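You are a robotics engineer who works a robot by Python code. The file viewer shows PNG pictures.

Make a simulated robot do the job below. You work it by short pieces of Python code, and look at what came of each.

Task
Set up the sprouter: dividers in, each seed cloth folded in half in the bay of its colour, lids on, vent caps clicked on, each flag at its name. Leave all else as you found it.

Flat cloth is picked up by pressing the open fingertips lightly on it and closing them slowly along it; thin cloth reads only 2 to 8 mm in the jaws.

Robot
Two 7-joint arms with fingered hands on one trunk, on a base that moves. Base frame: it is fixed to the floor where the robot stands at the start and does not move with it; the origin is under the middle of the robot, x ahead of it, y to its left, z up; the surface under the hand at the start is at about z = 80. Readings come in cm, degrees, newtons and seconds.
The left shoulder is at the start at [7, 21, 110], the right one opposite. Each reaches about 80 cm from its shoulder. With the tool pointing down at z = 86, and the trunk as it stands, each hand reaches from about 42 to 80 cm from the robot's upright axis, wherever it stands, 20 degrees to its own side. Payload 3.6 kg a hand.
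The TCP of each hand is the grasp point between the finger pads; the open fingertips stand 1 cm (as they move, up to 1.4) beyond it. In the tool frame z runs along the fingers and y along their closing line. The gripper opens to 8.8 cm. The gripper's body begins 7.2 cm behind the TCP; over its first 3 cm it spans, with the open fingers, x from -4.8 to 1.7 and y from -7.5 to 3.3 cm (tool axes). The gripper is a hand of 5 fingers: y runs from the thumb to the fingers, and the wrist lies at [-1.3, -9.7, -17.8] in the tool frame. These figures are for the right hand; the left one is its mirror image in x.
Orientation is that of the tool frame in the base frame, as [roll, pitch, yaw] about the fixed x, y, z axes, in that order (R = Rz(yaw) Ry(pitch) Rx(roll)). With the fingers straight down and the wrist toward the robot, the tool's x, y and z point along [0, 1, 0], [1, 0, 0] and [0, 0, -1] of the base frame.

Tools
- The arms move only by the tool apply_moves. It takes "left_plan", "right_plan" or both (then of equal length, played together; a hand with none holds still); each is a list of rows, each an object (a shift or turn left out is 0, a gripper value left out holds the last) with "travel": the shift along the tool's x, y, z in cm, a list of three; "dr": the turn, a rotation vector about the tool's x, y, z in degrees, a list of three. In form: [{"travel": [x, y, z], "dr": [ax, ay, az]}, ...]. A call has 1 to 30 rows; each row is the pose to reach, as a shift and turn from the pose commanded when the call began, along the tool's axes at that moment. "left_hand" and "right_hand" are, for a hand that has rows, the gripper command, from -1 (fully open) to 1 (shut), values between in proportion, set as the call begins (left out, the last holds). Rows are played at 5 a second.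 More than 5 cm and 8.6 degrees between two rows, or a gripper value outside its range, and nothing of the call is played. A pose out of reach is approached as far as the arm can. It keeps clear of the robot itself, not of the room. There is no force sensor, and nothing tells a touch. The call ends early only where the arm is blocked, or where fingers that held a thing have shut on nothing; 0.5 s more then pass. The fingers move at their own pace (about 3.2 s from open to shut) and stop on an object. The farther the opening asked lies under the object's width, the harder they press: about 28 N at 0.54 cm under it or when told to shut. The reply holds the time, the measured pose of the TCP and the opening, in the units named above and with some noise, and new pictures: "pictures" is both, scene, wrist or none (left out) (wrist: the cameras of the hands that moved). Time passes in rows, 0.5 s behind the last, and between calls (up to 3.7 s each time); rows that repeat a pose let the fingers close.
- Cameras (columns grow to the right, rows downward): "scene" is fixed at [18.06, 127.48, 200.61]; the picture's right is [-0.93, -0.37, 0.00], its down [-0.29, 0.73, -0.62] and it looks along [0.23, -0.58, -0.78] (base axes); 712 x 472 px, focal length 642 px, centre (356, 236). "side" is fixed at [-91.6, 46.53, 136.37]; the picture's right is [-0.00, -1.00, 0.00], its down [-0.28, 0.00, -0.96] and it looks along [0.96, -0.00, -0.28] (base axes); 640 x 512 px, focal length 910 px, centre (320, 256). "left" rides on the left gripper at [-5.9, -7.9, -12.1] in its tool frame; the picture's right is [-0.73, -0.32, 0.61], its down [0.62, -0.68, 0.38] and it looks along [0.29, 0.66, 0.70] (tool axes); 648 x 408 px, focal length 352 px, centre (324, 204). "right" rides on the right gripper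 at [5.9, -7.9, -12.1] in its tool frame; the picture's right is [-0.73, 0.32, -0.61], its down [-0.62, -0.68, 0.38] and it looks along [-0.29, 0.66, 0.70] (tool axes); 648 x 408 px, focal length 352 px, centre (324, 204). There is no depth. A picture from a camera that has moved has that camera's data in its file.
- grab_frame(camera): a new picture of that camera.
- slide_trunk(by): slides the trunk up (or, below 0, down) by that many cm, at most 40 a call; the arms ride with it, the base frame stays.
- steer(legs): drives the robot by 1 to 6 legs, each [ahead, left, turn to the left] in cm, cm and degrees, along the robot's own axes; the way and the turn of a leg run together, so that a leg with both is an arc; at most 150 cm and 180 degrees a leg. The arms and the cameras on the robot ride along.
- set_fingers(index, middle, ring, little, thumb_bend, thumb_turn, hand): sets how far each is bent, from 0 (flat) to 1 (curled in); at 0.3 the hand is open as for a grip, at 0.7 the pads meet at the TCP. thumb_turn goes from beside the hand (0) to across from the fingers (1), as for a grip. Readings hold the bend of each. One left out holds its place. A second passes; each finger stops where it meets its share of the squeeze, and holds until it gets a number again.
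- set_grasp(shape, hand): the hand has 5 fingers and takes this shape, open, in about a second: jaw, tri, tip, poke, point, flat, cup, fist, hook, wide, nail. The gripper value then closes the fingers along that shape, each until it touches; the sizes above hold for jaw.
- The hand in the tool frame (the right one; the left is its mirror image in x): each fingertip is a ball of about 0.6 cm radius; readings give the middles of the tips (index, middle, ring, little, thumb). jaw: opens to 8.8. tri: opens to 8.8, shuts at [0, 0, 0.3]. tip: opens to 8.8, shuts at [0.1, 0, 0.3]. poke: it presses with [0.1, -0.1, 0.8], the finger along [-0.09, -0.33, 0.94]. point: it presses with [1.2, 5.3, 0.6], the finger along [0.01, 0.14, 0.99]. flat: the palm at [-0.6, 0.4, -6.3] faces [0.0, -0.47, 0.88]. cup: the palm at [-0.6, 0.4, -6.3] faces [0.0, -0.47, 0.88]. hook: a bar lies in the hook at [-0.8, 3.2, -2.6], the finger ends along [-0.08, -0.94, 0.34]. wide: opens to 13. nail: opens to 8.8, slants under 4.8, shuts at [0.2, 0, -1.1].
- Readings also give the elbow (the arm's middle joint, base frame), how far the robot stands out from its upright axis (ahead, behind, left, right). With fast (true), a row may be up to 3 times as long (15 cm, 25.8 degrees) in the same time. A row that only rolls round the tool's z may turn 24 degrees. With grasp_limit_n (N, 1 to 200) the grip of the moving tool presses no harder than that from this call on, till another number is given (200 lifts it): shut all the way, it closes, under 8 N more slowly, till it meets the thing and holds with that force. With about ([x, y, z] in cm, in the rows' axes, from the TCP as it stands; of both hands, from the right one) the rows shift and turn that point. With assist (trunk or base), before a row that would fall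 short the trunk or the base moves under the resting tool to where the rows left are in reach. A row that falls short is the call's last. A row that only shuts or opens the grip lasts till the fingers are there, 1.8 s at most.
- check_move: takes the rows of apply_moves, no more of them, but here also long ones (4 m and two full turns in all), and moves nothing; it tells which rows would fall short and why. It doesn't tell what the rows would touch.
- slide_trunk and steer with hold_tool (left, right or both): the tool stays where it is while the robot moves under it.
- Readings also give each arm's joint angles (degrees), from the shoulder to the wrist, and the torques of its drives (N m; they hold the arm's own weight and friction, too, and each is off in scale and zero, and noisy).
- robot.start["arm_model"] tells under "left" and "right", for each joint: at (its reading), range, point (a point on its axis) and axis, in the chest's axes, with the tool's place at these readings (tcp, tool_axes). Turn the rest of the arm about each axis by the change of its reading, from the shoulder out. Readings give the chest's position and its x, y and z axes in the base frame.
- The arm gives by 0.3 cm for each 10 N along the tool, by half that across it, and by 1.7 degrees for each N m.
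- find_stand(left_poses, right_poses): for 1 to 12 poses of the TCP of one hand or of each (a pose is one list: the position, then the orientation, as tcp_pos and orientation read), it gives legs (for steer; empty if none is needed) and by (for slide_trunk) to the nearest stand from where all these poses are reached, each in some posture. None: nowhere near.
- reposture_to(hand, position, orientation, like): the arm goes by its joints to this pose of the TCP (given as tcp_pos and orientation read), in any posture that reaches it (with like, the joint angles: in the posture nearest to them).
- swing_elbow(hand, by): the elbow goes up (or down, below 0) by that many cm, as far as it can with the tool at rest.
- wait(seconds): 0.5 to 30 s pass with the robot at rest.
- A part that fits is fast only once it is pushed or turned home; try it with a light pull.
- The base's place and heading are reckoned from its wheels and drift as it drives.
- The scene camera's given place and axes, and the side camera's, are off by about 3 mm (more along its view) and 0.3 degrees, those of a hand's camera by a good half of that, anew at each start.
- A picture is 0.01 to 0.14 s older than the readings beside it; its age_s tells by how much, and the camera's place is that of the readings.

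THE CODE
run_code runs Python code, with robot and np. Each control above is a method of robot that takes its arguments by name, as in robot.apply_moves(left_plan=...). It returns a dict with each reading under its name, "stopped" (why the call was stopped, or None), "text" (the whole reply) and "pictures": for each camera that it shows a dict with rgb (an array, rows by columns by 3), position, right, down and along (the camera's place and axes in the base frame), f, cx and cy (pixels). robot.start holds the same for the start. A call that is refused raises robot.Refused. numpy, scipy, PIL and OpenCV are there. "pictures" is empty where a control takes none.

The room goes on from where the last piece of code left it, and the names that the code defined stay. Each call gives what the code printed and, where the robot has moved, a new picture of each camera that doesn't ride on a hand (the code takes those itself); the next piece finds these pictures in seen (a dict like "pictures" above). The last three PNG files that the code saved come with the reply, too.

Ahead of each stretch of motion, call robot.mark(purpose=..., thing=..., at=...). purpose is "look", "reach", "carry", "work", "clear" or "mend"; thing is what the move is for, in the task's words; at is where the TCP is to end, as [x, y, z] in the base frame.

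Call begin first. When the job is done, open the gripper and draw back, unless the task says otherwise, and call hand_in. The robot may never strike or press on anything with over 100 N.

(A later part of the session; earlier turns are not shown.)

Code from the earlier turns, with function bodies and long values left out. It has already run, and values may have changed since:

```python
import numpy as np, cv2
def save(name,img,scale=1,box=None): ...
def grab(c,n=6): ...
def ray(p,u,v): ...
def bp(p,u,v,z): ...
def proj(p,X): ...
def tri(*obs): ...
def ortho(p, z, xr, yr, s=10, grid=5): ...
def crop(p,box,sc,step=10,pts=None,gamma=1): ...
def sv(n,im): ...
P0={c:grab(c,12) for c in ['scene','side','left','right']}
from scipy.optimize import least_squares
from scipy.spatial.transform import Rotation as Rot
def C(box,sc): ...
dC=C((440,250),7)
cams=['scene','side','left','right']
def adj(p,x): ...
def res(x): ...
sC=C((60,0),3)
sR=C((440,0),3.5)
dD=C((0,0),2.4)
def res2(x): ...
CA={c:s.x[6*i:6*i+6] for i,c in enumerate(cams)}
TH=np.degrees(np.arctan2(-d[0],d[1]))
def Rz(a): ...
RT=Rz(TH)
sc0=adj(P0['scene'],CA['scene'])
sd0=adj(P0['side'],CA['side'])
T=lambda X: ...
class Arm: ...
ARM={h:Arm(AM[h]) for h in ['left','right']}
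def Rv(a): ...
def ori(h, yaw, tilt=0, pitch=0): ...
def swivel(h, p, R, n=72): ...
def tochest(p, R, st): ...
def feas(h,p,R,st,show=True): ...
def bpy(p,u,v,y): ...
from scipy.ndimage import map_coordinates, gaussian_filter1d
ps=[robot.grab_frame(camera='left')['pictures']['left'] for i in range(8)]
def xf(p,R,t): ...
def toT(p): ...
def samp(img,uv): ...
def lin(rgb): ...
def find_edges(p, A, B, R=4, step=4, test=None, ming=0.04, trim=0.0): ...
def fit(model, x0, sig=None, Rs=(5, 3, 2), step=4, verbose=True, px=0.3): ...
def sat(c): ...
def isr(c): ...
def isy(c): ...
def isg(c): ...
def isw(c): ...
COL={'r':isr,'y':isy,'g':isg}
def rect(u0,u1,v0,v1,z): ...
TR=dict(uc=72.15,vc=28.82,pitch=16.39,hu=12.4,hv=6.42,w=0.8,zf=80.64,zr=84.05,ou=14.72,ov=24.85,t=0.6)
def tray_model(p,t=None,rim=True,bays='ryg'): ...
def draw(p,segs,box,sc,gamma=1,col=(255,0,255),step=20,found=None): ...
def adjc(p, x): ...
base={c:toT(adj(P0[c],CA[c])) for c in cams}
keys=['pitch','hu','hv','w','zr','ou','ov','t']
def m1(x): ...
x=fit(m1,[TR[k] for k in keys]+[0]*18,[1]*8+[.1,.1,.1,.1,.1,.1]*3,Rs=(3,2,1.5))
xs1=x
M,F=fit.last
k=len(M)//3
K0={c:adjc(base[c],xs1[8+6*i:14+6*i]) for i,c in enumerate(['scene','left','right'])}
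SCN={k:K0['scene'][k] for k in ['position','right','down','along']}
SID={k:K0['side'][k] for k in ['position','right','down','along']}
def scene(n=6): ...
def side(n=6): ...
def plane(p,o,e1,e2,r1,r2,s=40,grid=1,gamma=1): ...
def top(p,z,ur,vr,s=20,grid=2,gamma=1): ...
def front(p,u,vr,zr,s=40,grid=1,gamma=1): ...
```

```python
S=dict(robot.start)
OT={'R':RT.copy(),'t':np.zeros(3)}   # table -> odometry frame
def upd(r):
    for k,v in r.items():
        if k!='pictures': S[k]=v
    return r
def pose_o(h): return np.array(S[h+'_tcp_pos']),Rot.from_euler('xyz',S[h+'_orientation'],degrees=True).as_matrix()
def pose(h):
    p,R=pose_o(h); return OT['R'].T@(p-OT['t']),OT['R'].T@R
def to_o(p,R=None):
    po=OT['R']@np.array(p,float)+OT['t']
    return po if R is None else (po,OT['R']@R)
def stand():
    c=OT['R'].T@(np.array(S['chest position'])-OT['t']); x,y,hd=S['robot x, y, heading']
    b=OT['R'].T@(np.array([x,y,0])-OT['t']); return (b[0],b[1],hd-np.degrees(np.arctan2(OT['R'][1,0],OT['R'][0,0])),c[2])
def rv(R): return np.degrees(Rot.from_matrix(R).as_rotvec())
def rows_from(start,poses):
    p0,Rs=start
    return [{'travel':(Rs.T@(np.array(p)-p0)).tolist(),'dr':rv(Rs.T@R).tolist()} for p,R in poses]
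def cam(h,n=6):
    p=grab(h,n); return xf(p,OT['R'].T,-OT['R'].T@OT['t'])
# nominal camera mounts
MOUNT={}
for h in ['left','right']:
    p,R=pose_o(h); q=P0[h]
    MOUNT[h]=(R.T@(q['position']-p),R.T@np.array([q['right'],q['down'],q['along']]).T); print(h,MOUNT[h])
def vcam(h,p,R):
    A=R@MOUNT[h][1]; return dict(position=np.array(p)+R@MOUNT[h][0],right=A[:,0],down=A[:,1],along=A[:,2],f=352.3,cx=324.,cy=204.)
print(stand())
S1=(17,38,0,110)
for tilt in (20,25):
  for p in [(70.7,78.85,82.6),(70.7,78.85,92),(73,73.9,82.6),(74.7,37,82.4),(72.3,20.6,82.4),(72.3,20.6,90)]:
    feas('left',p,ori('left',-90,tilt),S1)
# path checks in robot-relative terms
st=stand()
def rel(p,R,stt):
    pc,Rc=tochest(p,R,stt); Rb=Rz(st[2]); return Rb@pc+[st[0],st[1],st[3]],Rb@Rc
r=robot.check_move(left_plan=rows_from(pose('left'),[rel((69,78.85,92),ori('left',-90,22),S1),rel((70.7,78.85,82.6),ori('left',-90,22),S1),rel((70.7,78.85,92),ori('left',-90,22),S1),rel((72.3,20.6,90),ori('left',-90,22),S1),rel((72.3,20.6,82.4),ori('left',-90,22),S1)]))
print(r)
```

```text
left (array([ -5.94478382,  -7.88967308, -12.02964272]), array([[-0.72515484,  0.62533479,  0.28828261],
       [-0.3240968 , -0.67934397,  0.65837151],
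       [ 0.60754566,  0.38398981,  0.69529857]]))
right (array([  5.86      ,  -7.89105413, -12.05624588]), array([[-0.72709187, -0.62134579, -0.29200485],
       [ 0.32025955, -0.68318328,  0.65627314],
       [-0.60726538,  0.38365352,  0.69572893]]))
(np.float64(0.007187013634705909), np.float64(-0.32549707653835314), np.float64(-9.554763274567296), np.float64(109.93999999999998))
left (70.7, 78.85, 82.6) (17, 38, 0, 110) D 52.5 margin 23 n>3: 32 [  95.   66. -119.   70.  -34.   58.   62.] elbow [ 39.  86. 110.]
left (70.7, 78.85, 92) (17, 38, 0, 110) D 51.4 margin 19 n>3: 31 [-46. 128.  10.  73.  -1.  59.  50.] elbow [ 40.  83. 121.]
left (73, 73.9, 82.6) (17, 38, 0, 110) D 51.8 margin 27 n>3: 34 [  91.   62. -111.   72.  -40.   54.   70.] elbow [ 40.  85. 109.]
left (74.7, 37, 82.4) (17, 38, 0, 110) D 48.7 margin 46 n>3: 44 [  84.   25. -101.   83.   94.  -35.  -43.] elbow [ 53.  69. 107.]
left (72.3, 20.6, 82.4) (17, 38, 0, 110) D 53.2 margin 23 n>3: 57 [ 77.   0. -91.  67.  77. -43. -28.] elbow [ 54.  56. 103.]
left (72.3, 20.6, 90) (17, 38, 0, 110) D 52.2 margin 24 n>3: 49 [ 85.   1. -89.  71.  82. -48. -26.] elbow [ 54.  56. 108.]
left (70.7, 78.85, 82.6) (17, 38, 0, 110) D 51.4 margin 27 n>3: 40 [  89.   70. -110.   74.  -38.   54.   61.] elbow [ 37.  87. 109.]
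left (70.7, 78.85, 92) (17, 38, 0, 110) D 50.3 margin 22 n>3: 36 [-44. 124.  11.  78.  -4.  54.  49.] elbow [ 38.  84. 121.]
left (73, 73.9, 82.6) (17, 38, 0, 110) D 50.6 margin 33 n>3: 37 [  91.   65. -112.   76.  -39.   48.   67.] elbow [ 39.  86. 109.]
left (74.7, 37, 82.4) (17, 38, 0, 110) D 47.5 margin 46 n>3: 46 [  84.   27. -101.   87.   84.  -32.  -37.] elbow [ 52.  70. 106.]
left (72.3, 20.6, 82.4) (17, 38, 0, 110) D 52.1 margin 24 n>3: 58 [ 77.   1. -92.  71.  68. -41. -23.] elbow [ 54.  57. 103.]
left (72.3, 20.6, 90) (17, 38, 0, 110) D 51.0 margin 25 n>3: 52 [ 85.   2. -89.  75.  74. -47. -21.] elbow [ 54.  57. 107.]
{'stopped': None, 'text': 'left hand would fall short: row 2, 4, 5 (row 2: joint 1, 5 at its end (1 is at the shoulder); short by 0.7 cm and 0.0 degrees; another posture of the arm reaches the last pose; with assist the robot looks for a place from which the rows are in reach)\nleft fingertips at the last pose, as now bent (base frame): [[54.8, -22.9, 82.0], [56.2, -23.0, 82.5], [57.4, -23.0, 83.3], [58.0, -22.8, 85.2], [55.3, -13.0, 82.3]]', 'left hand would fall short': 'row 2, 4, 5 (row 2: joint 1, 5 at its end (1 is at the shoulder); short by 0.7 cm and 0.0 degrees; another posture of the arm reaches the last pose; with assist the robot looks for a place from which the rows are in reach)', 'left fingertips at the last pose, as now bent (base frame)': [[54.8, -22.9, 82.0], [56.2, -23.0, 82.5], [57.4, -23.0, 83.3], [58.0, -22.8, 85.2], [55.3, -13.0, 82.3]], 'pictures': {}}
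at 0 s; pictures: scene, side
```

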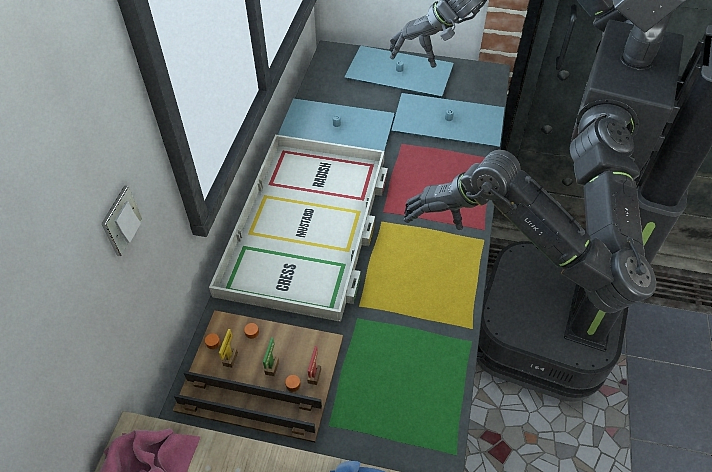

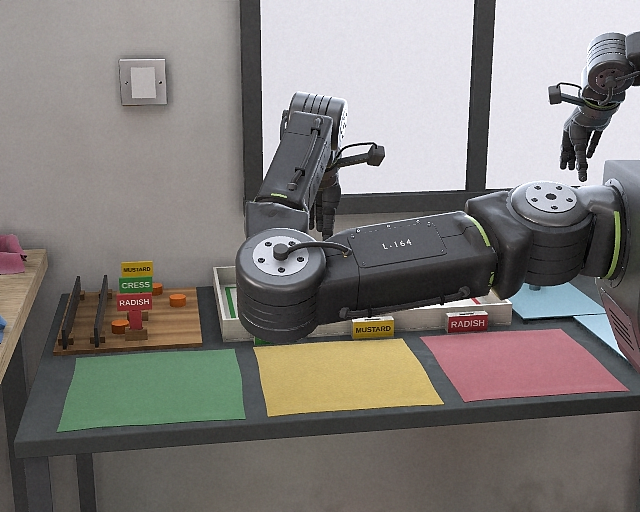

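```python
RL=ori('left',-90,22)
m,D,q=feas('left',(70,78.85,96),RL,S1)
pc,Rc=tochest((70,78.85,96),RL,S1); out,D=swivel('left',pc,Rc,36)
for o in out:
    if o[0]>8: print(round(o[0]),np.round(o[1]),np.round(o[2]))
qg=min([o for o in out if o[0]>8],key=lambda o:np.abs(o[1]-[95,62,-120,70,-30,58,58]).max())[1]
q0=np.array(S['left_joint angles'])
for t in np.linspace(0,1,9):
    p,R,pts,_=ARM['left'].fk(q0+t*(qg-q0),True); print(np.round(p+[0,0,110]),np.round(pts[3]+[0,0,110]),np.round(pts[5]+[0,0,110]))
# hand masks
MASK={}
for h in ['left','right']:
    m=np.zeros((408,648),np.uint8)
    poly=np.array([(0,205),(135,155),(210,128),(250,140),(325,185),(320,210),(285,228),(320,290),(410,370),(410,408),(0,408)])
    if h=='right': poly[:,0]=648-poly[:,0]
    cv2.fillPoly(m,[poly.astype(np.int32)],1); MASK[h]=m
def vis(h,p,R,X):
    c=vcam(h,p,R); o=[]
    for x in X:
        u,v=proj(c,x); ok=0<=u<648 and 0<=v<408 and (np.array(x)-c['position'])@c['along']>0
        o.append((int(u),int(v),'ok' if ok and not MASK[h][int(v),int(u)] else ('hand' if ok else 'OUT')))
    return o
X=[(58.2,20.6,84),(86.1,20.6,84),(58.2,37,84),(86.1,37,84),(58.2,20.6,87),(86.1,20.6,87)]
for p,yaw,tilt,pit in [((66,2,97),90,0,0),((72,2,97),90,0,0),((72,4,100),90,10,0),((70,4,100),70,0,0),((66,4,100),50,0,0),((74,4,99),90,20,0),((76,5,99),90,0,0),((68,5,102),60,0,0),((62,8,104),45,0,0)]:
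    R=ori('right',yaw,tilt,pit); print(p,yaw,tilt,vis('right',p,R,X)); feas('right',p,R,S1)
```

```text
left (70, 78.85, 96) (17, 38, 0, 110) D 50.5 margin 21 n>3: 31 [-38. 125.  10.  77.  -6.  60.  55.] elbow [ 37.  84. 123.]
12 [ 114.   72. -117.   77.  137.  -69. -103.] [18. 49.  4.]
12 [ 114.   72. -117.   77.  -43.   69.   77.] [18. 49.  4.]
9 [ 128.   68. -138.   77.  146.  -65. -108.] [19. 49.  6.]
9 [ 128.   68. -138.   77.  -34.   65.   72.] [19. 49.  6.]
14 [ -52.  112.   42.   77.  146.  -65. -108.] [19. 49.  6.]
14 [-52. 112.  42.  77. -34.  65.  72.] [19. 49.  6.]
19 [-44. 117.  26.  77. -23.  62.  66.] [19. 48.  9.]
21 [-39. 122.  15.  77. -12.  60.  59.] [20. 46. 11.]
19 [-37. 128.   5.  77.  -1.  59.  52.] [21. 45. 14.]
13 [-37. 134.  -3.  77.  11.  60.  44.] [22. 43. 15.]
[ 34.  45. 103.] [ -2.  50. 107.] [ 24.  46. 120.]
[ 43.  48. 103.] [  1.  50. 103.] [ 27.  49. 116.]
[ 51.  49. 104.] [  5.  50. 101.] [ 32.  49. 112.]
[ 57.  46. 107.] [ 10.  50. 100.] [ 37.  47. 110.]
[ 61.  40. 110.] [ 14.  49. 101.] [ 42.  45. 109.]
[ 63.  33. 111.] [ 17.  49. 104.] [ 45.  43. 109.]
[ 62.  29. 108.] [ 19.  49. 107.] [ 48.  44. 110.]
[ 59.  31. 101.] [ 19.  49. 110.] [ 48.  46. 111.]
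[53. 41. 96.] [ 18.  49. 114.] [ 47.  51. 113.]
(66, 2, 97) 90 0 [(240, 104, 'ok'), (424, 267, 'hand'), (301, 40, 'ok'), (439, 180, 'hand'), (254, 85, 'ok'), (446, 260, 'hand')]
right (66, 2, 97) (17, 38, 0, 110) D 50.1 margin 10 n>3: 14 [-39. 137.   6.  78.  -2.  71.  71.] elbow [ 40.  -4. 126.]
(72, 2, 97) 90 0 [(188, 58, 'ok'), (391, 237, 'hand'), (264, 3, 'ok'), (413, 154, 'hand'), (200, 35, 'ok'), (411, 229, 'hand')]
right (72, 2, 97) (17, 38, 0, 110) D 55.4 margin 1 n>3: 0 [-55. 142.  16.  57.   0.  80.  71.] elbow [ 46.  -1. 122.]
(72, 4, 100) 90 10 [(149, 48, 'ok'), (339, 249, 'ok'), (239, -6, 'OUT'), (371, 165, 'hand'), (164, 28, 'ok'), (358, 244, 'hand')]
right (72, 4, 100) (17, 38, 0, 110) D 52.1 margin 12 n>3: 23 [-45. 135.  22.  71. -10.  68.  75.] elbow [ 42.  -4. 124.]
(70, 4, 100) 70 0 [(97, 91, 'ok'), (351, 207, 'hand'), (156, -14, 'OUT'), (352, 111, 'ok'), (103, 67, 'ok'), (368, 198, 'hand')]
right (70, 4, 100) (17, 38, 0, 110) D 50.0 margin 18 n>3: 27 [-43. 127.  29.  79. -23.  63. 105.] elbow [ 39.  -7. 123.]
(66, 4, 100) 50 0 [(60, 116, 'ok'), (335, 160, 'ok'), (63, -36, 'OUT'), (308, 57, 'ok'), (64, 92, 'ok'), (350, 148, 'ok')]
right (66, 4, 100) (17, 38, 0, 110) D 43.2 margin 30 n>3: 42 [-24. 117.  18.  99. -41.  49. 135.] elbow [ 32. -10. 122.]
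(74, 4, 99) 90 20 [(123, -30, 'OUT'), (308, 224, 'ok'), (231, -68, 'OUT'), (347, 143, 'ok'), (144, -52, 'OUT'), (330, 221, 'ok')]
right (74, 4, 99) (17, 38, 0, 110) D 50.9 margin 18 n>3: 30 [-48. 128.  32.  75. -19.  59.  74.] elbow [ 40.  -6. 122.]
(76, 5, 99) 90 0 [(122, 54, 'ok'), (348, 242, 'ok'), (219, -2, 'OUT'), (380, 154, 'hand'), (130, 29, 'ok'), (367, 233, 'hand')]
right (76, 5, 99) (17, 38, 0, 110) D 58.0 margin -6 n>3: 0 [-63. 149.  24.  41.   1.  87.  76.] elbow [ 49.   2. 120.]
(68, 5, 102) 60 0 [(71, 127, 'ok'), (335, 198, 'hand'), (106, -3, 'OUT'), (324, 98, 'ok'), (76, 106, 'ok'), (351, 188, 'hand')]
right (68, 5, 102) (17, 38, 0, 110) D 46.5 margin 23 n>3: 34 [-34. 121.  29.  90. -34.  58. 124.] elbow [ 36.  -9. 123.]
(62, 8, 104) 45 0 [(98, 193, 'ok'), (335, 188, 'hand'), (77, 38, 'ok'), (302, 88, 'ok'), (104, 177, 'ok'), (349, 179, 'hand')]
right (62, 8, 104) (17, 38, 0, 110) D 38.1 margin 31 n>3: 38 [ -9. 116.  14. 113. 130. -49. -25.] elbow [ 29. -10. 124.]
at 0 s; pictures: none, as the robot has not moved
```

```python
for S1 in [(18,38,0,120),(19,38,0,122)]:
  for p in [(70.7,78.85,82.6),(70,78.85,96),(73,73.9,82.6),(74.7,37,82.4),(72.3,20.6,82.4),(72.3,20.6,90),(72.3,50,94)]:
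    feas('left',p,RL,S1)
  feas('right',(62,6,104),ori('right',45),S1)
print('cloth')
for st_ in [(0,36,0,120),(10,36,0,120),(18,36,0,120),(18,36,0,125)]:
  for tf,tn in [(15,0)]:
    print(st_)
    feas('right',(51,36.8,81.3),ori('right',90,tf),st_); feas('left',(32.8,36.8,81.3),ori('left',-90,tn),st_)
    feas('right',(51,36.8,100),ori('right',90,tf),st_); feas('left',(32.8,36.8,100),ori('left',-90,tn),st_)
    feas('right',(81.3,24,100),ori('right',90,tf),st_); feas('left',(63.1,24,100),ori('left',-90,tn),st_)
    feas('right',(81.3,33,83),ori('right',90,tf),st_); feas('left',(63.1,33,83),ori('left',-90,tn),st_)
```

```text
left (70.7, 78.85, 82.6) (18, 38, 0, 120) D 54.2 margin 30 n>3: 32 [  74.   63. -109.   63.  -29.   51.   49.] elbow [ 40.  85. 115.]
left (70, 78.85, 96) (18, 38, 0, 120) D 50.1 margin 23 n>3: 37 [ 100.   73. -117.   78.  140.  -58. -112.] elbow [ 36.  87. 121.]
left (73, 73.9, 82.6) (18, 38, 0, 120) D 53.4 margin 35 n>3: 35 [  78.   58. -112.   66.  -29.   45.   54.] elbow [ 43.  83. 115.]
left (74.7, 37, 82.4) (18, 38, 0, 120) D 50.5 margin 46 n>3: 57 [ 66.  23. -92.  77.  79. -33. -47.] elbow [ 52.  68. 108.]
left (72.3, 20.6, 82.4) (18, 38, 0, 120) D 54.9 margin 21 n>3: 56 [ 64.  -2. -90.  59.  66. -36. -33.] elbow [ 52.  55. 107.]
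left (72.3, 20.6, 90) (18, 38, 0, 120) D 52.5 margin 24 n>3: 56 [ 72.   1. -88.  70.  67. -43. -26.] elbow [ 54.  56. 110.]
left (72.3, 50, 94) (18, 38, 0, 120) D 43.0 margin 44 n>3: 36 [ 84.  49. -98. 100.  97. -37. -53.] elbow [ 47.  80. 117.]
right (62, 6, 104) (18, 38, 0, 120) D 36.4 margin 27 n>3: 43 [-11. 116.  -2. 117. 129. -33. -34.] elbow [ 30. -11. 132.]
left (70.7, 78.85, 82.6) (19, 38, 0, 122) D 54.2 margin 31 n>3: 32 [  70.   63. -107.   62.  -28.   50.   47.] elbow [ 41.  85. 116.]
left (70, 78.85, 96) (19, 38, 0, 122) D 49.6 margin 25 n>3: 38 [  96.   75. -115.   80.  -41.   56.   66.] elbow [ 37.  88. 122.]
left (73, 73.9, 82.6) (19, 38, 0, 122) D 53.5 margin 36 n>3: 37 [  69.   59. -103.   66.  -35.   45.   55.] elbow [ 43.  84. 115.]
left (74.7, 37, 82.4) (19, 38, 0, 122) D 50.5 margin 46 n>3: 60 [ 64.  23. -92.  77.  77. -31. -46.] elbow [ 52.  68. 109.]
left (72.3, 20.6, 82.4) (19, 38, 0, 122) D 54.9 margin 21 n>3: 54 [ 61.  -2. -91.  59.  63. -34. -32.] elbow [ 53.  55. 107.]
left (72.3, 20.6, 90) (19, 38, 0, 122) D 52.2 margin 24 n>3: 57 [ 69.   1. -89.  71.  63. -42. -24.] elbow [ 55.  56. 111.]
left (72.3, 50, 94) (19, 38, 0, 122) D 42.5 margin 43 n>3: 38 [ 81.  50. -98. 101.  94. -36. -52.] elbow [ 47.  80. 118.]
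right (62, 6, 104) (19, 38, 0, 122) D 35.5 margin 25 n>3: 47 [-12. 119.  -7. 119. 134. -27. -39.] elbow [ 32. -10. 136.]
cloth
(0, 36, 0, 120)
right (51, 36.8, 81.3) (0, 36, 0, 120) D 47.6 margin 48 n>3: 49 [ 68.  27. -98.  86.  78. -33. -36.] elbow [ 33.   4. 109.]
left (32.8, 36.8, 81.3) (0, 36, 0, 120) D 35.9 margin 26 n>3: 33 [ 42.  39. -78. 118.  60. -54. -19.] elbow [ 24.  74. 102.]
right (51, 36.8, 100) (0, 36, 0, 120) D 42.7 margin 41 n>3: 37 [  99.   31. -106.  101.   98.  -38.  -28.] elbow [ 34.   2. 123.]
left (32.8, 36.8, 100) (0, 36, 0, 120) D 29.3 margin 11 n>3: 18 [ 69.  41. -73. 133.  81. -66.  -2.] elbow [ 30.  75. 112.]
right (81.3, 24, 100) (0, 36, 0, 120) D 71.2 none
left (63.1, 24, 100) (0, 36, 0, 120) D 62.1 none
right (81.3, 33, 83) (0, 36, 0, 120) D 74.2 none
left (63.1, 33, 83) (0, 36, 0, 120) D 62.3 none
(10, 36, 0, 120)
right (51, 36.8, 81.3) (10, 36, 0, 120) D 39.4 margin 35 n>3: 39 [  74.   32. -112.  109.   46.  -30.    4.] elbow [ 43.   1. 111.]
left (32.8, 36.8, 81.3) (10, 36, 0, 120) D 29.1 margin 10 n>3: 31 [ 11.  37. -60. 134.  41. -69. -21.] elbow [23. 73. 95.]
right (51, 36.8, 100) (10, 36, 0, 120) D 33.3 margin 20 n>3: 25 [ 115.   31. -123.  124.   78.  -26.    6.] elbow [ 42.   1. 130.]
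left (32.8, 36.8, 100) (10, 36, 0, 120) D 20.3 margin -8 n>3: 0 [ 45.  32. -57. 152.  67. -89.  12.] elbow [ 37.  71. 102.]
right (81.3, 24, 100) (10, 36, 0, 120) D 61.2 none
left (63.1, 24, 100) (10, 36, 0, 120) D 52.9 margin 29 n>3: 36 [  94.    6. -100.   68.  120.  -51.  -39.] elbow [ 48.  57. 121.]
right (81.3, 33, 83) (10, 36, 0, 120) D 64.7 none
left (63.1, 33, 83) (10, 36, 0, 120) D 53.2 margin 39 n>3: 42 [  76.   16. -105.   66.  118.  -41.  -57.] elbow [ 46.  62. 112.]
(18, 36, 0, 120)
right (51, 36.8, 81.3) (18, 36, 0, 120) D 33.5 margin 20 n>3: 36 [  79.   29. -125.  124.   19.  -36.   36.] elbow [ 52.   2. 113.]
left (32.8, 36.8, 81.3) (18, 36, 0, 120) D 25.2 margin 2 n>3: 0 [-23.  26. -44. 142.  24. -79. -39.] elbow [16. 68. 93.]
right (51, 36.8, 100) (18, 36, 0, 120) D 26.1 margin 4 n>3: 29 [ 139.   12. -142.  140.    5.  -16.   97.] elbow [ 47.  10. 141.]
left (32.8, 36.8, 100) (18, 36, 0, 120) D 14.1 margin -20 n>3: 0 [ 44.  23. -68. 164.  55. -98.  29.] elbow [ 46.  66. 100.]
right (81.3, 24, 100) (18, 36, 0, 120) D 53.2 margin 33 n>3: 32 [ 100.   31. -114.   67.  -43.   48.  102.] elbow [ 52.   1. 124.]
left (63.1, 24, 100) (18, 36, 0, 120) D 45.9 margin 36 n>3: 39 [  96.   13. -102.   92.  107.  -44.  -18.] elbow [ 55.  61. 123.]
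right (81.3, 33, 83) (18, 36, 0, 120) D 57.2 margin 37 n>3: 57 [ 72.  14. -96.  47. 118. -42. -80.] elbow [ 54.  10. 110.]
left (63.1, 33, 83) (18, 36, 0, 120) D 46.2 margin 43 n>3: 41 [  73.   25. -102.   91.   94.  -38.  -32.] elbow [ 52.  67. 111.]
(18, 36, 0, 125)
right (51, 36.8, 81.3) (18, 36, 0, 125) D 36.9 margin 28 n>3: 42 [  63.   32. -115.  116.   20.  -35.   21.] elbow [ 49.   1. 111.]
left (32.8, 36.8, 81.3) (18, 36, 0, 125) D 29.5 margin 11 n>3: 35 [-23.  28. -45. 133.  25. -68. -41.] elbow [16. 69. 98.]
right (51, 36.8, 100) (18, 36, 0, 125) D 27.0 margin 6 n>3: 27 [ 122.   17. -139.  138.   18.  -25.   73.] elbow [ 51.   8. 139.]
left (32.8, 36.8, 100) (18, 36, 0, 125) D 15.7 margin -17 n>3: 0 [ 23.  29. -68. 161.  39. -97.   9.] elbow [37. 69. 99.]
right (81.3, 24, 100) (18, 36, 0, 125) D 53.6 margin 34 n>3: 38 [  91.   31. -108.   65.  -49.   47.  101.] elbow [ 53.   2. 125.]
left (63.1, 24, 100) (18, 36, 0, 125) D 46.4 margin 36 n>3: 39 [ 87.  13. -99.  90.  98. -45. -18.] elbow [ 55.  61. 123.]
right (81.3, 33, 83) (18, 36, 0, 125) D 59.1 margin 30 n>3: 71 [  68.    7. -101.   32.  131.  -42.  -94.] elbow [ 53.  14. 113.]
left (63.1, 33, 83) (18, 36, 0, 125) D 48.5 margin 44 n>3: 43 [  67.   23. -103.   84.   94.  -35.  -39.] elbow [ 52.  66. 113.]
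at 0 s; pictures: none, as the robot has not moved
```

```python
S1=(18,38,0,120)
def mark(purpose,thing,p): robot.mark(purpose=purpose,thing=thing,at=[float(x) for x in np.round(to_o(p),1)])
def show(hs=('left','right')):
    print('t',S['clock'],'stopped',S['stopped'],'stand',np.round(stand(),2))
    for h in hs:
        p,R=pose(h); print(h,np.round(p,2),'y',np.round(R[:,1],3),'z',np.round(R[:,2],3),'w',S[h+'_grip_width'],'q',S[h+'_joint angles'],'elb',np.round(OT['R'].T@(np.array(S[h+'_elbow'])-OT['t'])))
def repost(h,p,R,like=None):
    po,Ro=to_o(p,R); kw={} if like is None else {'like':[float(x) for x in like]}
    return upd(robot.reposture_to(hand=h,position=po.tolist(),orientation=Rot.from_matrix(Ro).as_euler('xyz',degrees=True).tolist(),**kw))
mark('reach','divider',(70.7,78.85,82.6))
upd(robot.slide_trunk(by=10)); show()
st=stand()
pL,RLr=rel((69,78.85,96),RL,S1)
r=repost('left',pL,RLr,[98,72,-115,79,-41,57,68]); print(r['text']); show()
```

```text
t 1.9 stopped None stand [  0.01  -0.33  -9.55 119.89]
left [ 41.07  39.46 112.24] y [ 0.986 -0.164 -0.002] z [-0.002 -0.003 -1.   ] w 8.78 q [-66.3, 67.5, 95.1, 125.6, 90.0, -81.1, 13.3] elb [  7.  50. 116.]
right [ 53.    -3.21 117.92] y [ 0.987 -0.163 -0.003] z [-0.004 -0.001 -1.   ] w 8.78 q [132.1, 7.4, -112.5, 89.6, -84.3, 68.3, -99.9] elb [ 27. -27. 140.]
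clock: 7.5
left_tcp_pos: [51.22, 40.35, 95.89]
left_orientation: [179.9, -22.1, -0.2]
left_grip_width: 8.78
left_shape: jaw
left_bend: [0.3, 0.3, 0.3, 0.3, 0.3, 0.97]
left_fingertips: [[-0.55, 4.94, 0.21], [0.88, 4.99, 0.3], [2.33, 5.01, 0.03], [3.6, 4.82, -1.61], [-0.01, -5.02, 0.08]]
left_joint angles: [95.7, 76.2, -109.9, 83.2, -44.9, 57.6, 71.2]
left_joint torques: [9.48, -1.05, 5.92, -0.13, 0.39, -0.06, 0.03]
left_elbow: [17.0, 50.2, 120.0]
right_tcp_pos: [52.8, 5.39, 118.03]
right_orientation: [-179.9, 0.1, 90.0]
right_grip_width: 8.78
right_shape: jaw
right_bend: [0.3, 0.3, 0.3, 0.3, 0.3, 0.97]
right_fingertips: [[0.53, 4.89, 0.24], [-0.86, 5.01, 0.33], [-2.29, 4.96, -0.02], [-3.6, 4.8, -1.64], [-0.07, -4.99, 0.07]]
right_joint angles: [132.2, 7.5, -112.5, 89.9, -84.4, 68.3, -99.7]
right_joint torques: [11.71, 2.86, 3.92, -4.04, -0.31, -0.17, -0.03]
right_elbow: [30.5, -22.4, 139.9]
trunk travel left (down, up): [-73.5, 20.5]
robot x, y, heading: [0.06, -0.32, -0.2]
stands out: [59.0, 27.0, 58.0, 29.0]
chest position: [0.32, 0.21, 120.03]
chest axes: [[1.0, 0.0, -0.0026], [0.0, 1.0, -0.0018], [0.0026, 0.0018, 1.0]]
t 7.5 stopped None stand [  0.01  -0.33  -9.55 120.03]
left [57.1  31.49 95.89] y [-0.167 -0.986  0.002] z [ 0.371 -0.064 -0.927] w 8.78 q [95.7, 76.2, -109.9, 83.2, -44.9, 57.6, 71.2] elb [ 25.  47. 120.]
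right [ 52.97  -3.26 118.03] y [ 0.987 -0.163 -0.002] z [-0.002 -0.001 -1.   ] w 8.78 q [132.2, 7.5, -112.5, 89.9, -84.4, 68.3, -99.7] elb [ 26. -27. 140.]
at 8 s; pictures: scene, side
```

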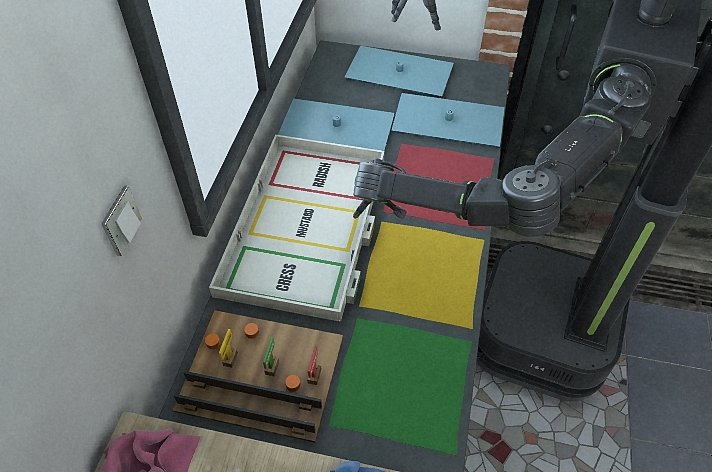

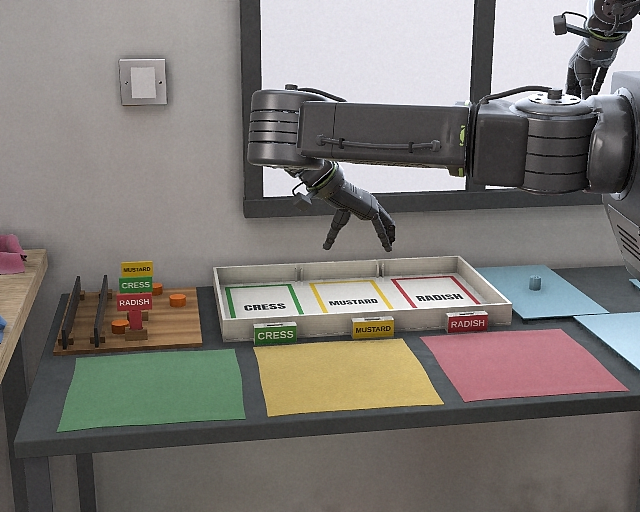

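```python
CAL=[]
def locate(p,extra=None,Rs=(10,5,2.5,1.5),bays='ryg',rim=True,sig=(.5,.5,.5,.5,.5,.5),verbose=True):
    p['f32']=lin(p['rgb'])
    def m(x):
        q=adjc(p,x); return tray_model(q,rim=rim,bays=bays)+(extra(q) if extra else [])
    x=fit(m,np.zeros(6),sig,Rs,verbose=verbose); return adjc(p,x),x
def overlay(name,box=(0,0,648,408),sc=2,gamma=0.8):
    M,F=fit.last; sv(name,draw(M[0][0],[(m[1],m[2]) for m in M],box,sc,gamma,found=np.vstack([f[1] for f in F])))
for h in ['left','right']:
    p=toT(P0[h]); q,x=locate(p); CAL.append((0,h,p,q,x,fit.sd))
for h,n in [('left','a.png'),('right','b.png')]:
    p=cam(h); q,x=locate(p); CAL.append((0,h,p,q,x,fit.sd)); overlay(n)
sd1=side(10); sc1=scene(10)
q,x=locate(sd1,Rs=(2,1.5),sig=(.15,)*3+(.1,)*3); SID={k:q[k] for k in SID}; sd1.update(SID)
sv('c.png',crop(sd1,(200,150,530,360),4.5,20))
```

```text
n 502 med px 0.09 x [-0.098 -0.052 -0.251  0.028  0.036 -0.091] sd [0.027 0.027 0.022 0.031 0.031 0.016]
n 479 med px 0.07 x [-0.204  0.075  0.142  0.004  0.1   -0.193] sd [0.021 0.049 0.039 0.045 0.039 0.056]
n 449 med px 0.15 x [-0.018 -0.17  -0.294  0.163  0.119 -0.172] sd [0.031 0.022 0.011 0.033 0.043 0.021]
n 495 med px 0.09 x [-0.245  0.073  0.147 -0.01   0.117 -0.237] sd [0.035 0.059 0.039 0.051 0.044 0.042]
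n 384 med px 0.10 x [-0.198 -0.321 -0.054 -0.103  0.078  0.009] sd [0.159 0.07  0.069 0.024 0.053 0.022]
at 8 s; pictures: a.png, b.png, c.png
```

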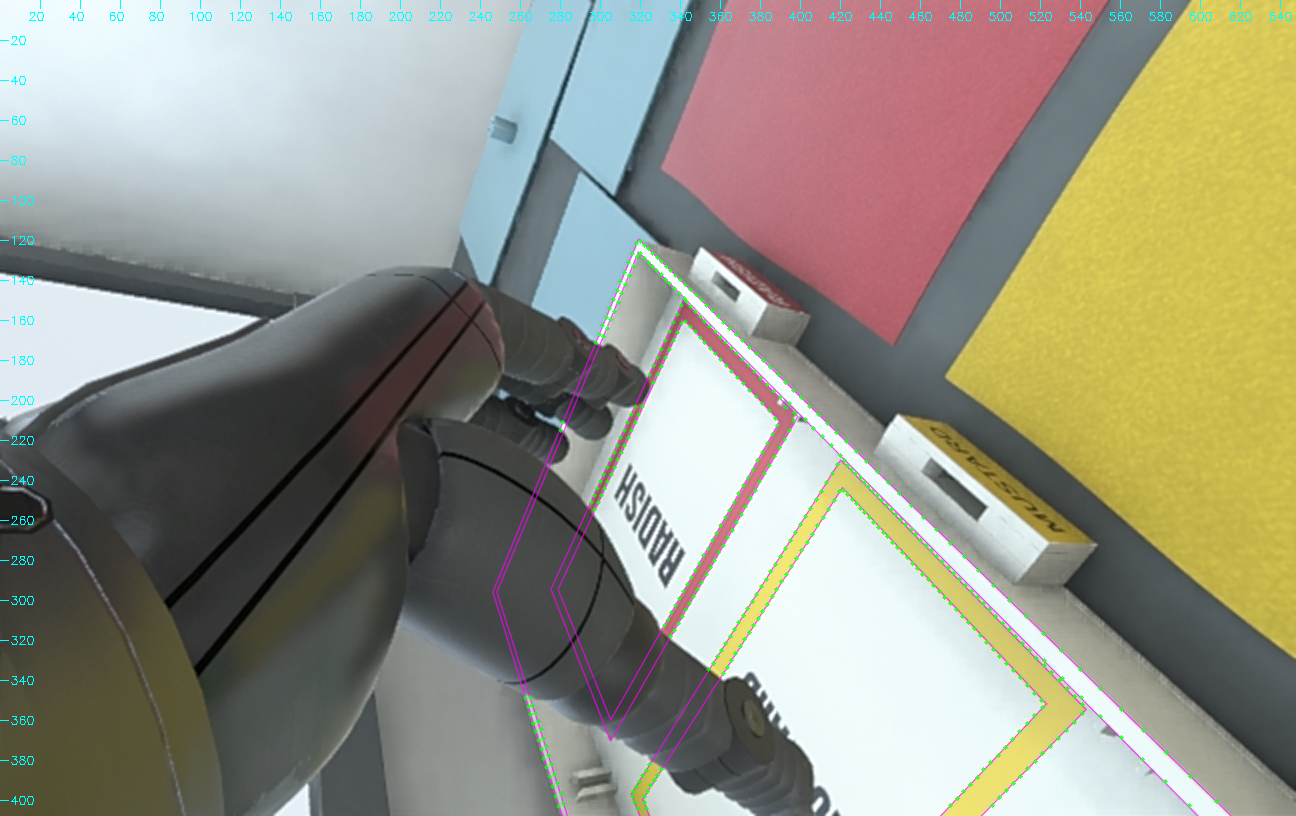

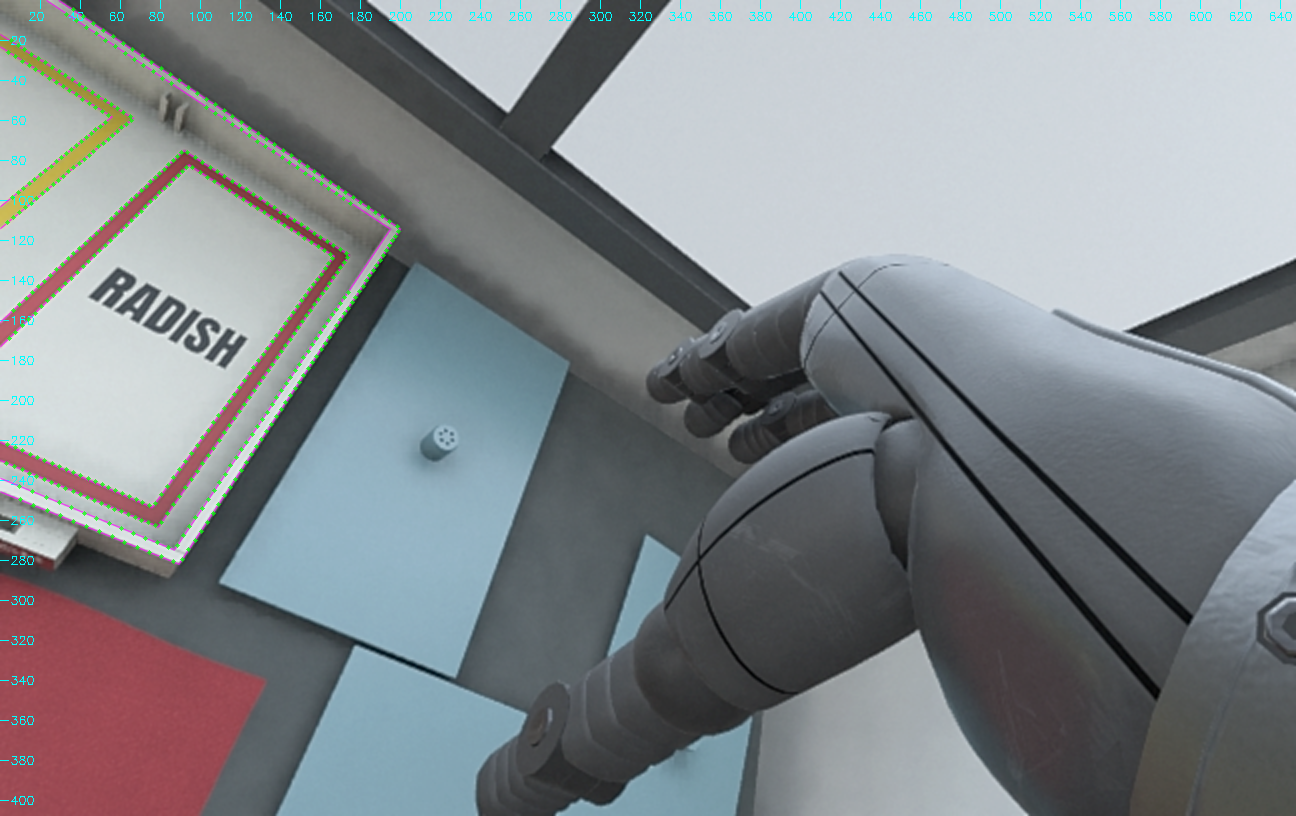

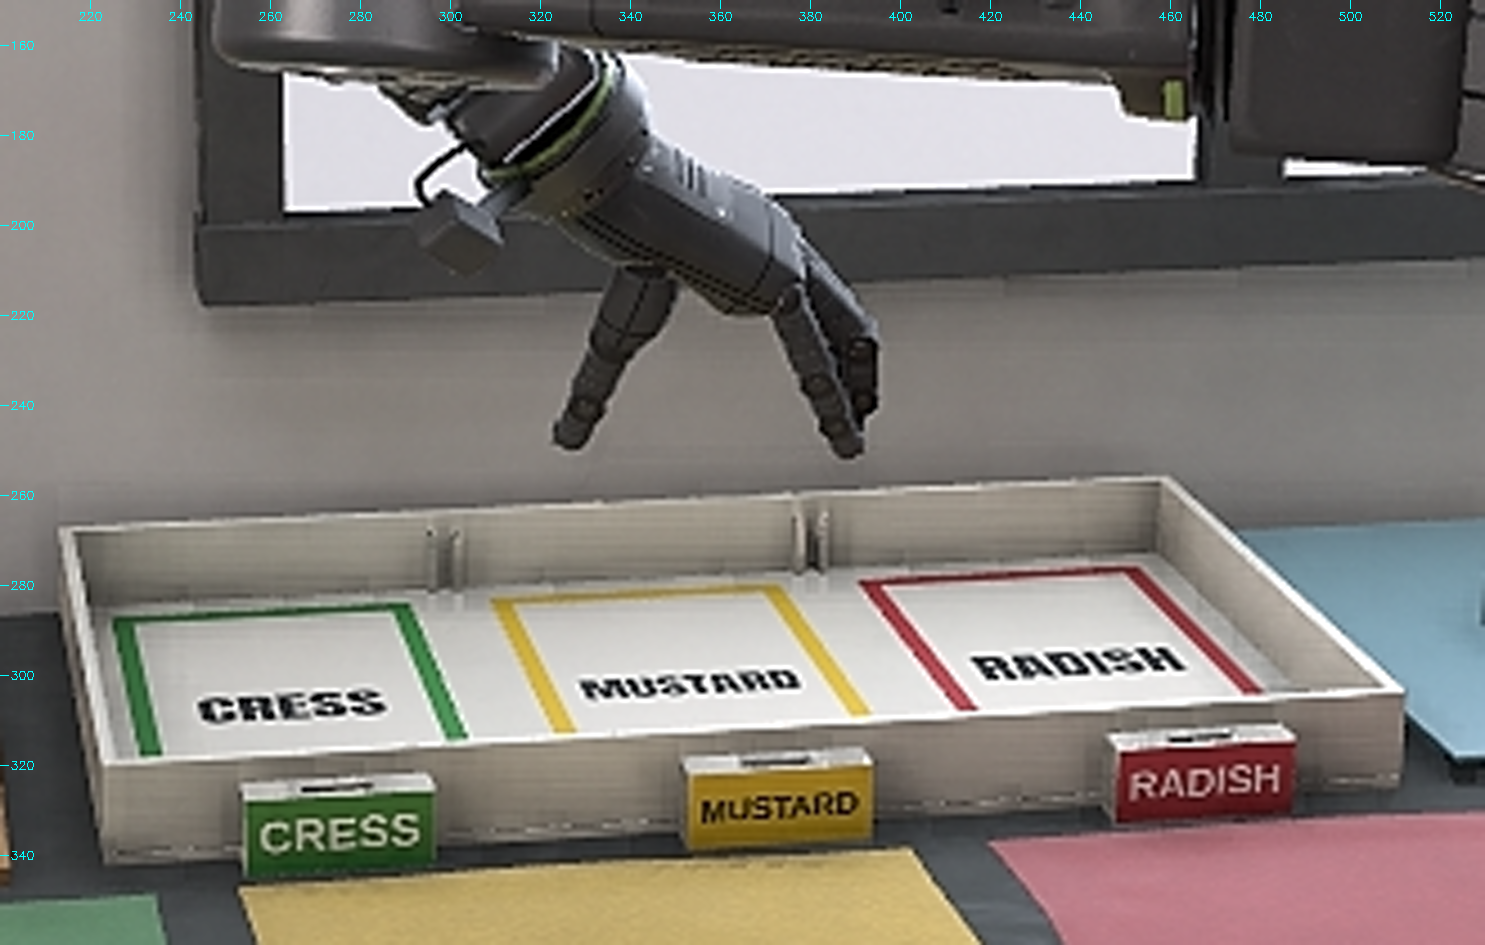

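```python
MC={'left':np.array([-0.06,-0.11,-0.27,0.1,0.08,-0.13]),'right':np.array([-0.22,0.07,0.145,0,0.11,-0.21])}
# better nominal mounts: average both readings
for h in ['left','right']:
    p,R=pose(h); q=cam(h,1)
    m2=(R.T@(q['position']-p),R.T@np.array([q['right'],q['down'],q['along']]).T); print(h,m2[0],MOUNT[h][0],rv(m2[1].T@MOUNT[h][1]))
    u,_,vt=np.linalg.svd(m2[1]+MOUNT[h][1]); MOUNT[h]=((m2[0]+MOUNT[h][0])/2,u@vt)
def toolcam(h,p,corr=True):
    q=dict(p); q.update(vcam(h,np.zeros(3),np.eye(3))); return adjc(q,MC[h]) if corr else q
def tipsview(h,p,box,sc=6):
    im=crop(p,box,sc,20,gamma=0.6)
    for corr,col in [(False,(255,0,0)),(True,(0,255,0))]:
        q=toolcam(h,p,corr)
        for X in S[h+'_fingertips']:
            uv=(proj(q,X)-box[:2])*sc; r=0.6*q['f']/np.linalg.norm(X-q['position'])*sc
            cv2.circle(im,(int(uv[0]),int(uv[1])),int(r),col,1,cv2.LINE_AA)
    return im
sv('a.png',np.hstack([tipsview('left',toT(P0['left']),(240,150,340,250),7),tipsview('right',toT(P0['right']),(308,150,408,250),7)]))
def drive(tgt,hold=None):
    st=stand(); d=Rz(st[2]).T@np.array([tgt[0]-st[0],tgt[1]-st[1],0]); a=tgt[2]-st[2]
    if abs(a)<0.6: a=0
    k=1 if a==0 else np.radians(a/2)/np.sin(np.radians(a/2)); d=Rz(-a/2)@d*k
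    kw={} if hold is None else {'hold_tool':hold}
    r=upd(robot.steer(legs=[[float(d[0]),float(d[1]),float(a)]],**kw)); print('leg',np.round([d[0],d[1],a],1),r['stopped']); return r
r=drive(S1); show()
```

```text
left [ -5.88467411  -7.81421595 -12.04130142] [ -5.94478382  -7.88967308 -12.02964272] [ 0.01945397 -0.0103992   0.03434963]
right [  5.84892495  -7.89107198 -12.06647256] [  5.86        -7.89105413 -12.05624588] [ 0.019221    0.05046201 -0.01200163]
leg [14.8 39.7  9.6] None
t 11.0 stopped None stand [ 17.77  38.92   0.95 120.02]
left [68.65 79.62 95.95] y [ 0.007 -1.     0.002] z [ 0.376  0.001 -0.927] w 8.78 q [95.7, 76.2, -109.9, 83.3, -44.9, 57.6, 71.3] elb [ 34.  89. 120.]
right [ 70.61  44.69 118.05] y [ 1.     0.011 -0.002] z [-0.002 -0.    -1.   ] w 8.78 q [132.2, 7.5, -112.5, 89.9, -84.4, 68.3, -99.6] elb [ 49.  17. 140.]
at 11 s; pictures: scene, side, a.png
```

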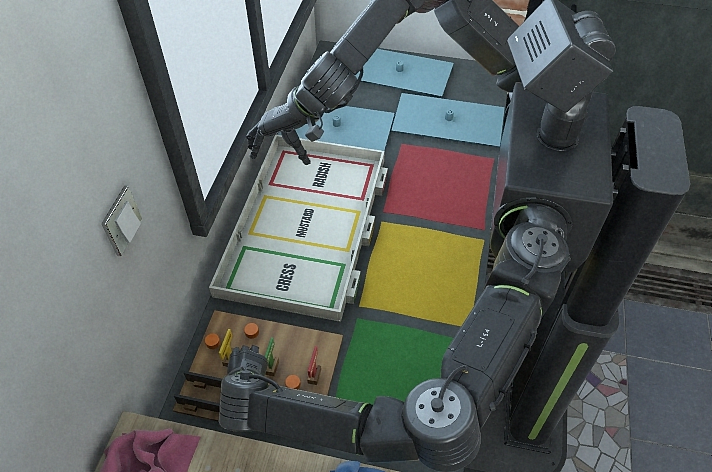

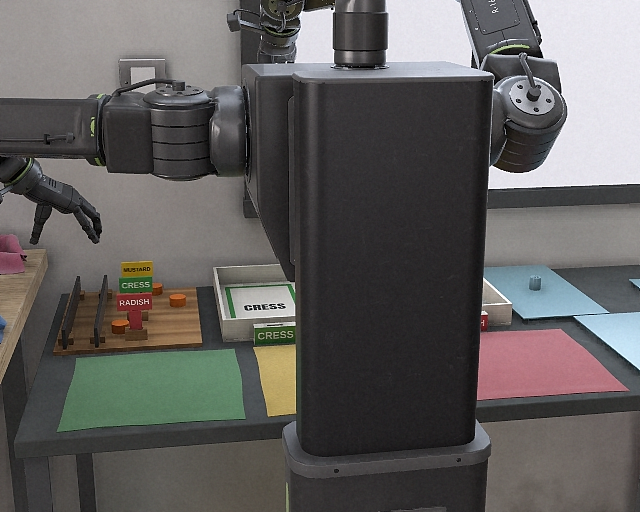

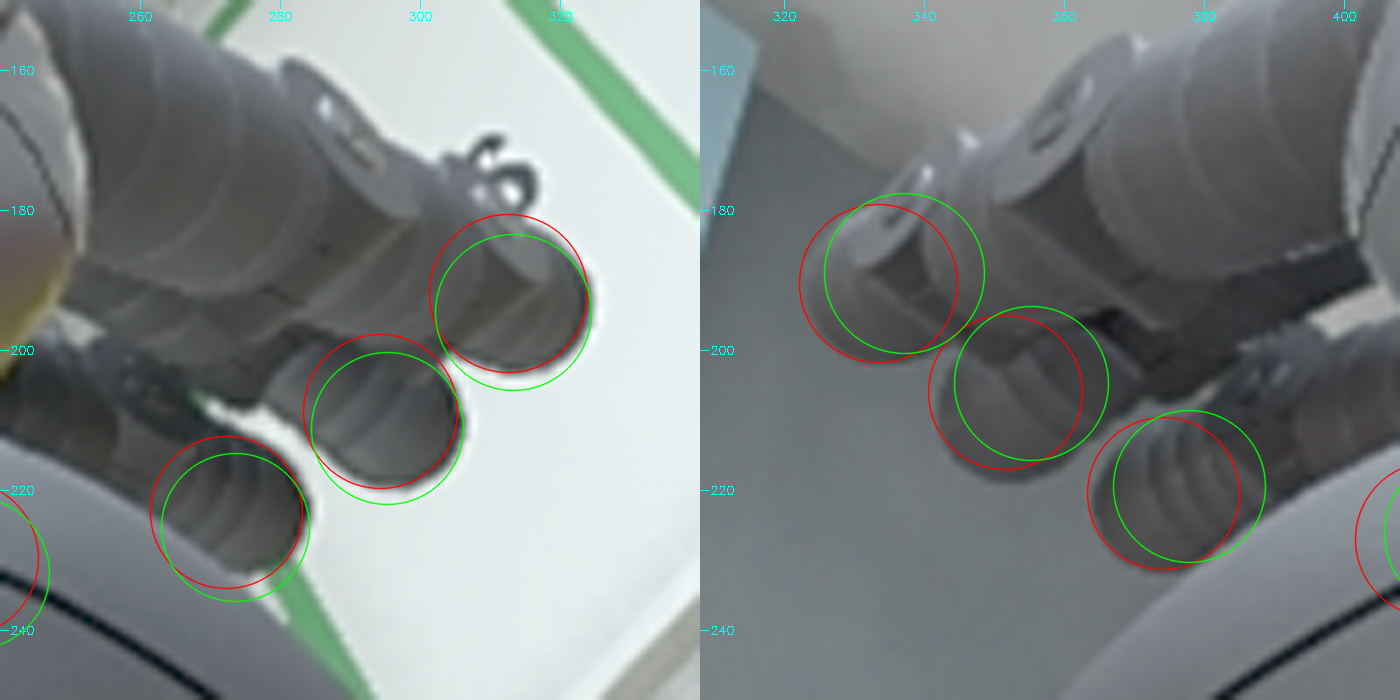

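```python
CALO=[(0,h,{k:v for k,v in xf(p,RT,np.zeros(3)).items() if k not in('rgb','f32')},{k:v for k,v in q.items() if k not in('rgb','f32')}) for (_,h,p,q,x,sd) in CAL]
def AX(p): return np.array([p['right'],p['down'],p['along']]).T
def light(p): return {k:v for k,v in p.items() if k not in('rgb','f32')}
TIPS={'left':([-0.55,4.94,0.21],[0.88,4.99,0.3],[2.33,5.01,0.03]),'right':([0.53,4.89,0.24],[-0.86,5.01,0.33],[-2.29,4.96,-0.02])}
TIPOFF={'left':np.array([0.6,0.5]),'right':np.array([0.3,0.7])}
TIPUV={h:np.array([proj(vcam(h,np.zeros(3),np.eye(3)),X)+TIPOFF[h] for X in TIPS[h]]) for h in TIPS}
STN=1; OTS={}
def calib(verbose=True):
    ids=sorted({c[0] for c in CALO})
    def un(x):
        mc={'left':x[0:6],'right':x[6:12]}; ot={}
        for i,k in enumerate(ids):
            a=x[15+3*i:18+3*i]; ot[k]=(Rv([x[13],x[14],0])@Rz(TH+a[2]),np.array([a[0],a[1],x[12]]))
        return mc,ot
    def rs(x):
        mc,ot=un(x); r=[x[:3]/.17,x[3:6]/.17,x[6:9]/.17,x[9:12]/.17,x[12:15]/[.3,.03,.03]]
        for k,h,p,q in CALO:
            a=adjc(p,mc[h]); b=xf(q,*ot[k]); 
            # compare at the tcp-ish point in front of the camera
            off=np.array([0,0,15.]); r+=[(a['position']+AX(a)@off-b['position']-AX(b)@off)/0.06,rv(AX(a).T@AX(b))/0.12]
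        for h in TIPS: r.append((proj(adjc(vcam(h,np.zeros(3),np.eye(3)),mc[h]),np.array(TIPS[h]))-TIPUV[h]).ravel()/1.2)
        return np.concatenate(r)
    s=least_squares(rs,np.zeros(15+3*len(ids)),loss='soft_l1'); mc,ot=un(s.x)
    MC.update(mc); OTS.update(ot); OT['R'],OT['t']=ot[ids[-1]]
    if verbose:
        print('mc',np.round(s.x[:12],2),'z,tilt',np.round(s.x[12:15],2),'stands',np.round(s.x[15:].reshape(-1,3)[-3:],2).tolist())
        print('res',np.round(s.fun[15:15+6*len(CALO)].reshape(-1,6)[-4:]*([.06]*3+[.12]*3),2).tolist())
def camc(h,n=6): return adjc(cam(h,n),MC[h])
def sight(h,name=None,n=6,add=True,**kw):
    po=grab(h,n); p=adjc(xf(po,OT['R'].T,-OT['R'].T@OT['t']),MC[h]); q,x=locate(p,**kw)
    if add: CALO.append((STN,h,light(po),light(q)))
    if name: overlay(name)
    return q
calib()
qR=sight('right','b.png',Rs=(16,8,4,2,1.5),sig=(1,)*6)
calib()
qL=sight('left','a.png',sig=(.15,)*6)
show()
```

```text
mc [-0.05 -0.07 -0.18  0.05  0.05 -0.13 -0.07 -0.02  0.23  0.02  0.09 -0.2 ] z,tilt [ 0.   -0.01 -0.01] stands [[0.19, -0.09, 0.03]]
res [[-0.09, 0.03, -0.08, -0.03, -0.03, 0.01], [0.01, -0.02, 0.04, 0.01, 0.0, -0.01], [0.03, 0.04, -0.04, 0.09, 0.05, -0.05], [0.02, -0.05, 0.07, -0.0, 0.02, -0.06]]
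n 570 med px 0.06 x [ 0.392  0.435  0.162 -0.247  0.06  -0.031] sd [0.043 0.1   0.056 0.102 0.06  0.051]
mc [-0.05 -0.08 -0.18  0.04  0.05 -0.14 -0.07 -0.02  0.25 -0.    0.09 -0.25] z,tilt [ 0.01  0.   -0.01] stands [[0.2, -0.09, 0.05], [0.35, 0.41, 0.2]]
res [[0.01, -0.02, 0.02, 0.05, 0.0, 0.03], [0.03, 0.04, -0.05, 0.08, 0.06, -0.05], [0.02, -0.05, 0.05, 0.03, 0.02, -0.02], [-0.0, 0.0, 0.03, -0.12, 0.0, -0.1]]
n 338 med px 0.08 x [-0.08  -0.191 -0.102  0.034  0.091 -0.037] sd [0.035 0.053 0.05  0.045 0.036 0.027]
t 11.0 stopped None stand [ 17.5   38.52   0.75 120.01]
left [68.54 79.04 95.93] y [ 0.004 -1.     0.002] z [ 0.376 -0.    -0.927] w 8.78 q [95.7, 76.2, -109.9, 83.3, -44.9, 57.6, 71.3] elb [ 34.  89. 120.]
right [ 70.38  44.1  118.03] y [ 1.     0.008 -0.002] z [-0.002  0.    -1.   ] w 8.78 q [132.2, 7.5, -112.5, 89.9, -84.4, 68.3, -99.6] elb [ 48.  16. 140.]
at 11 s; pictures: b.png, a.png
```

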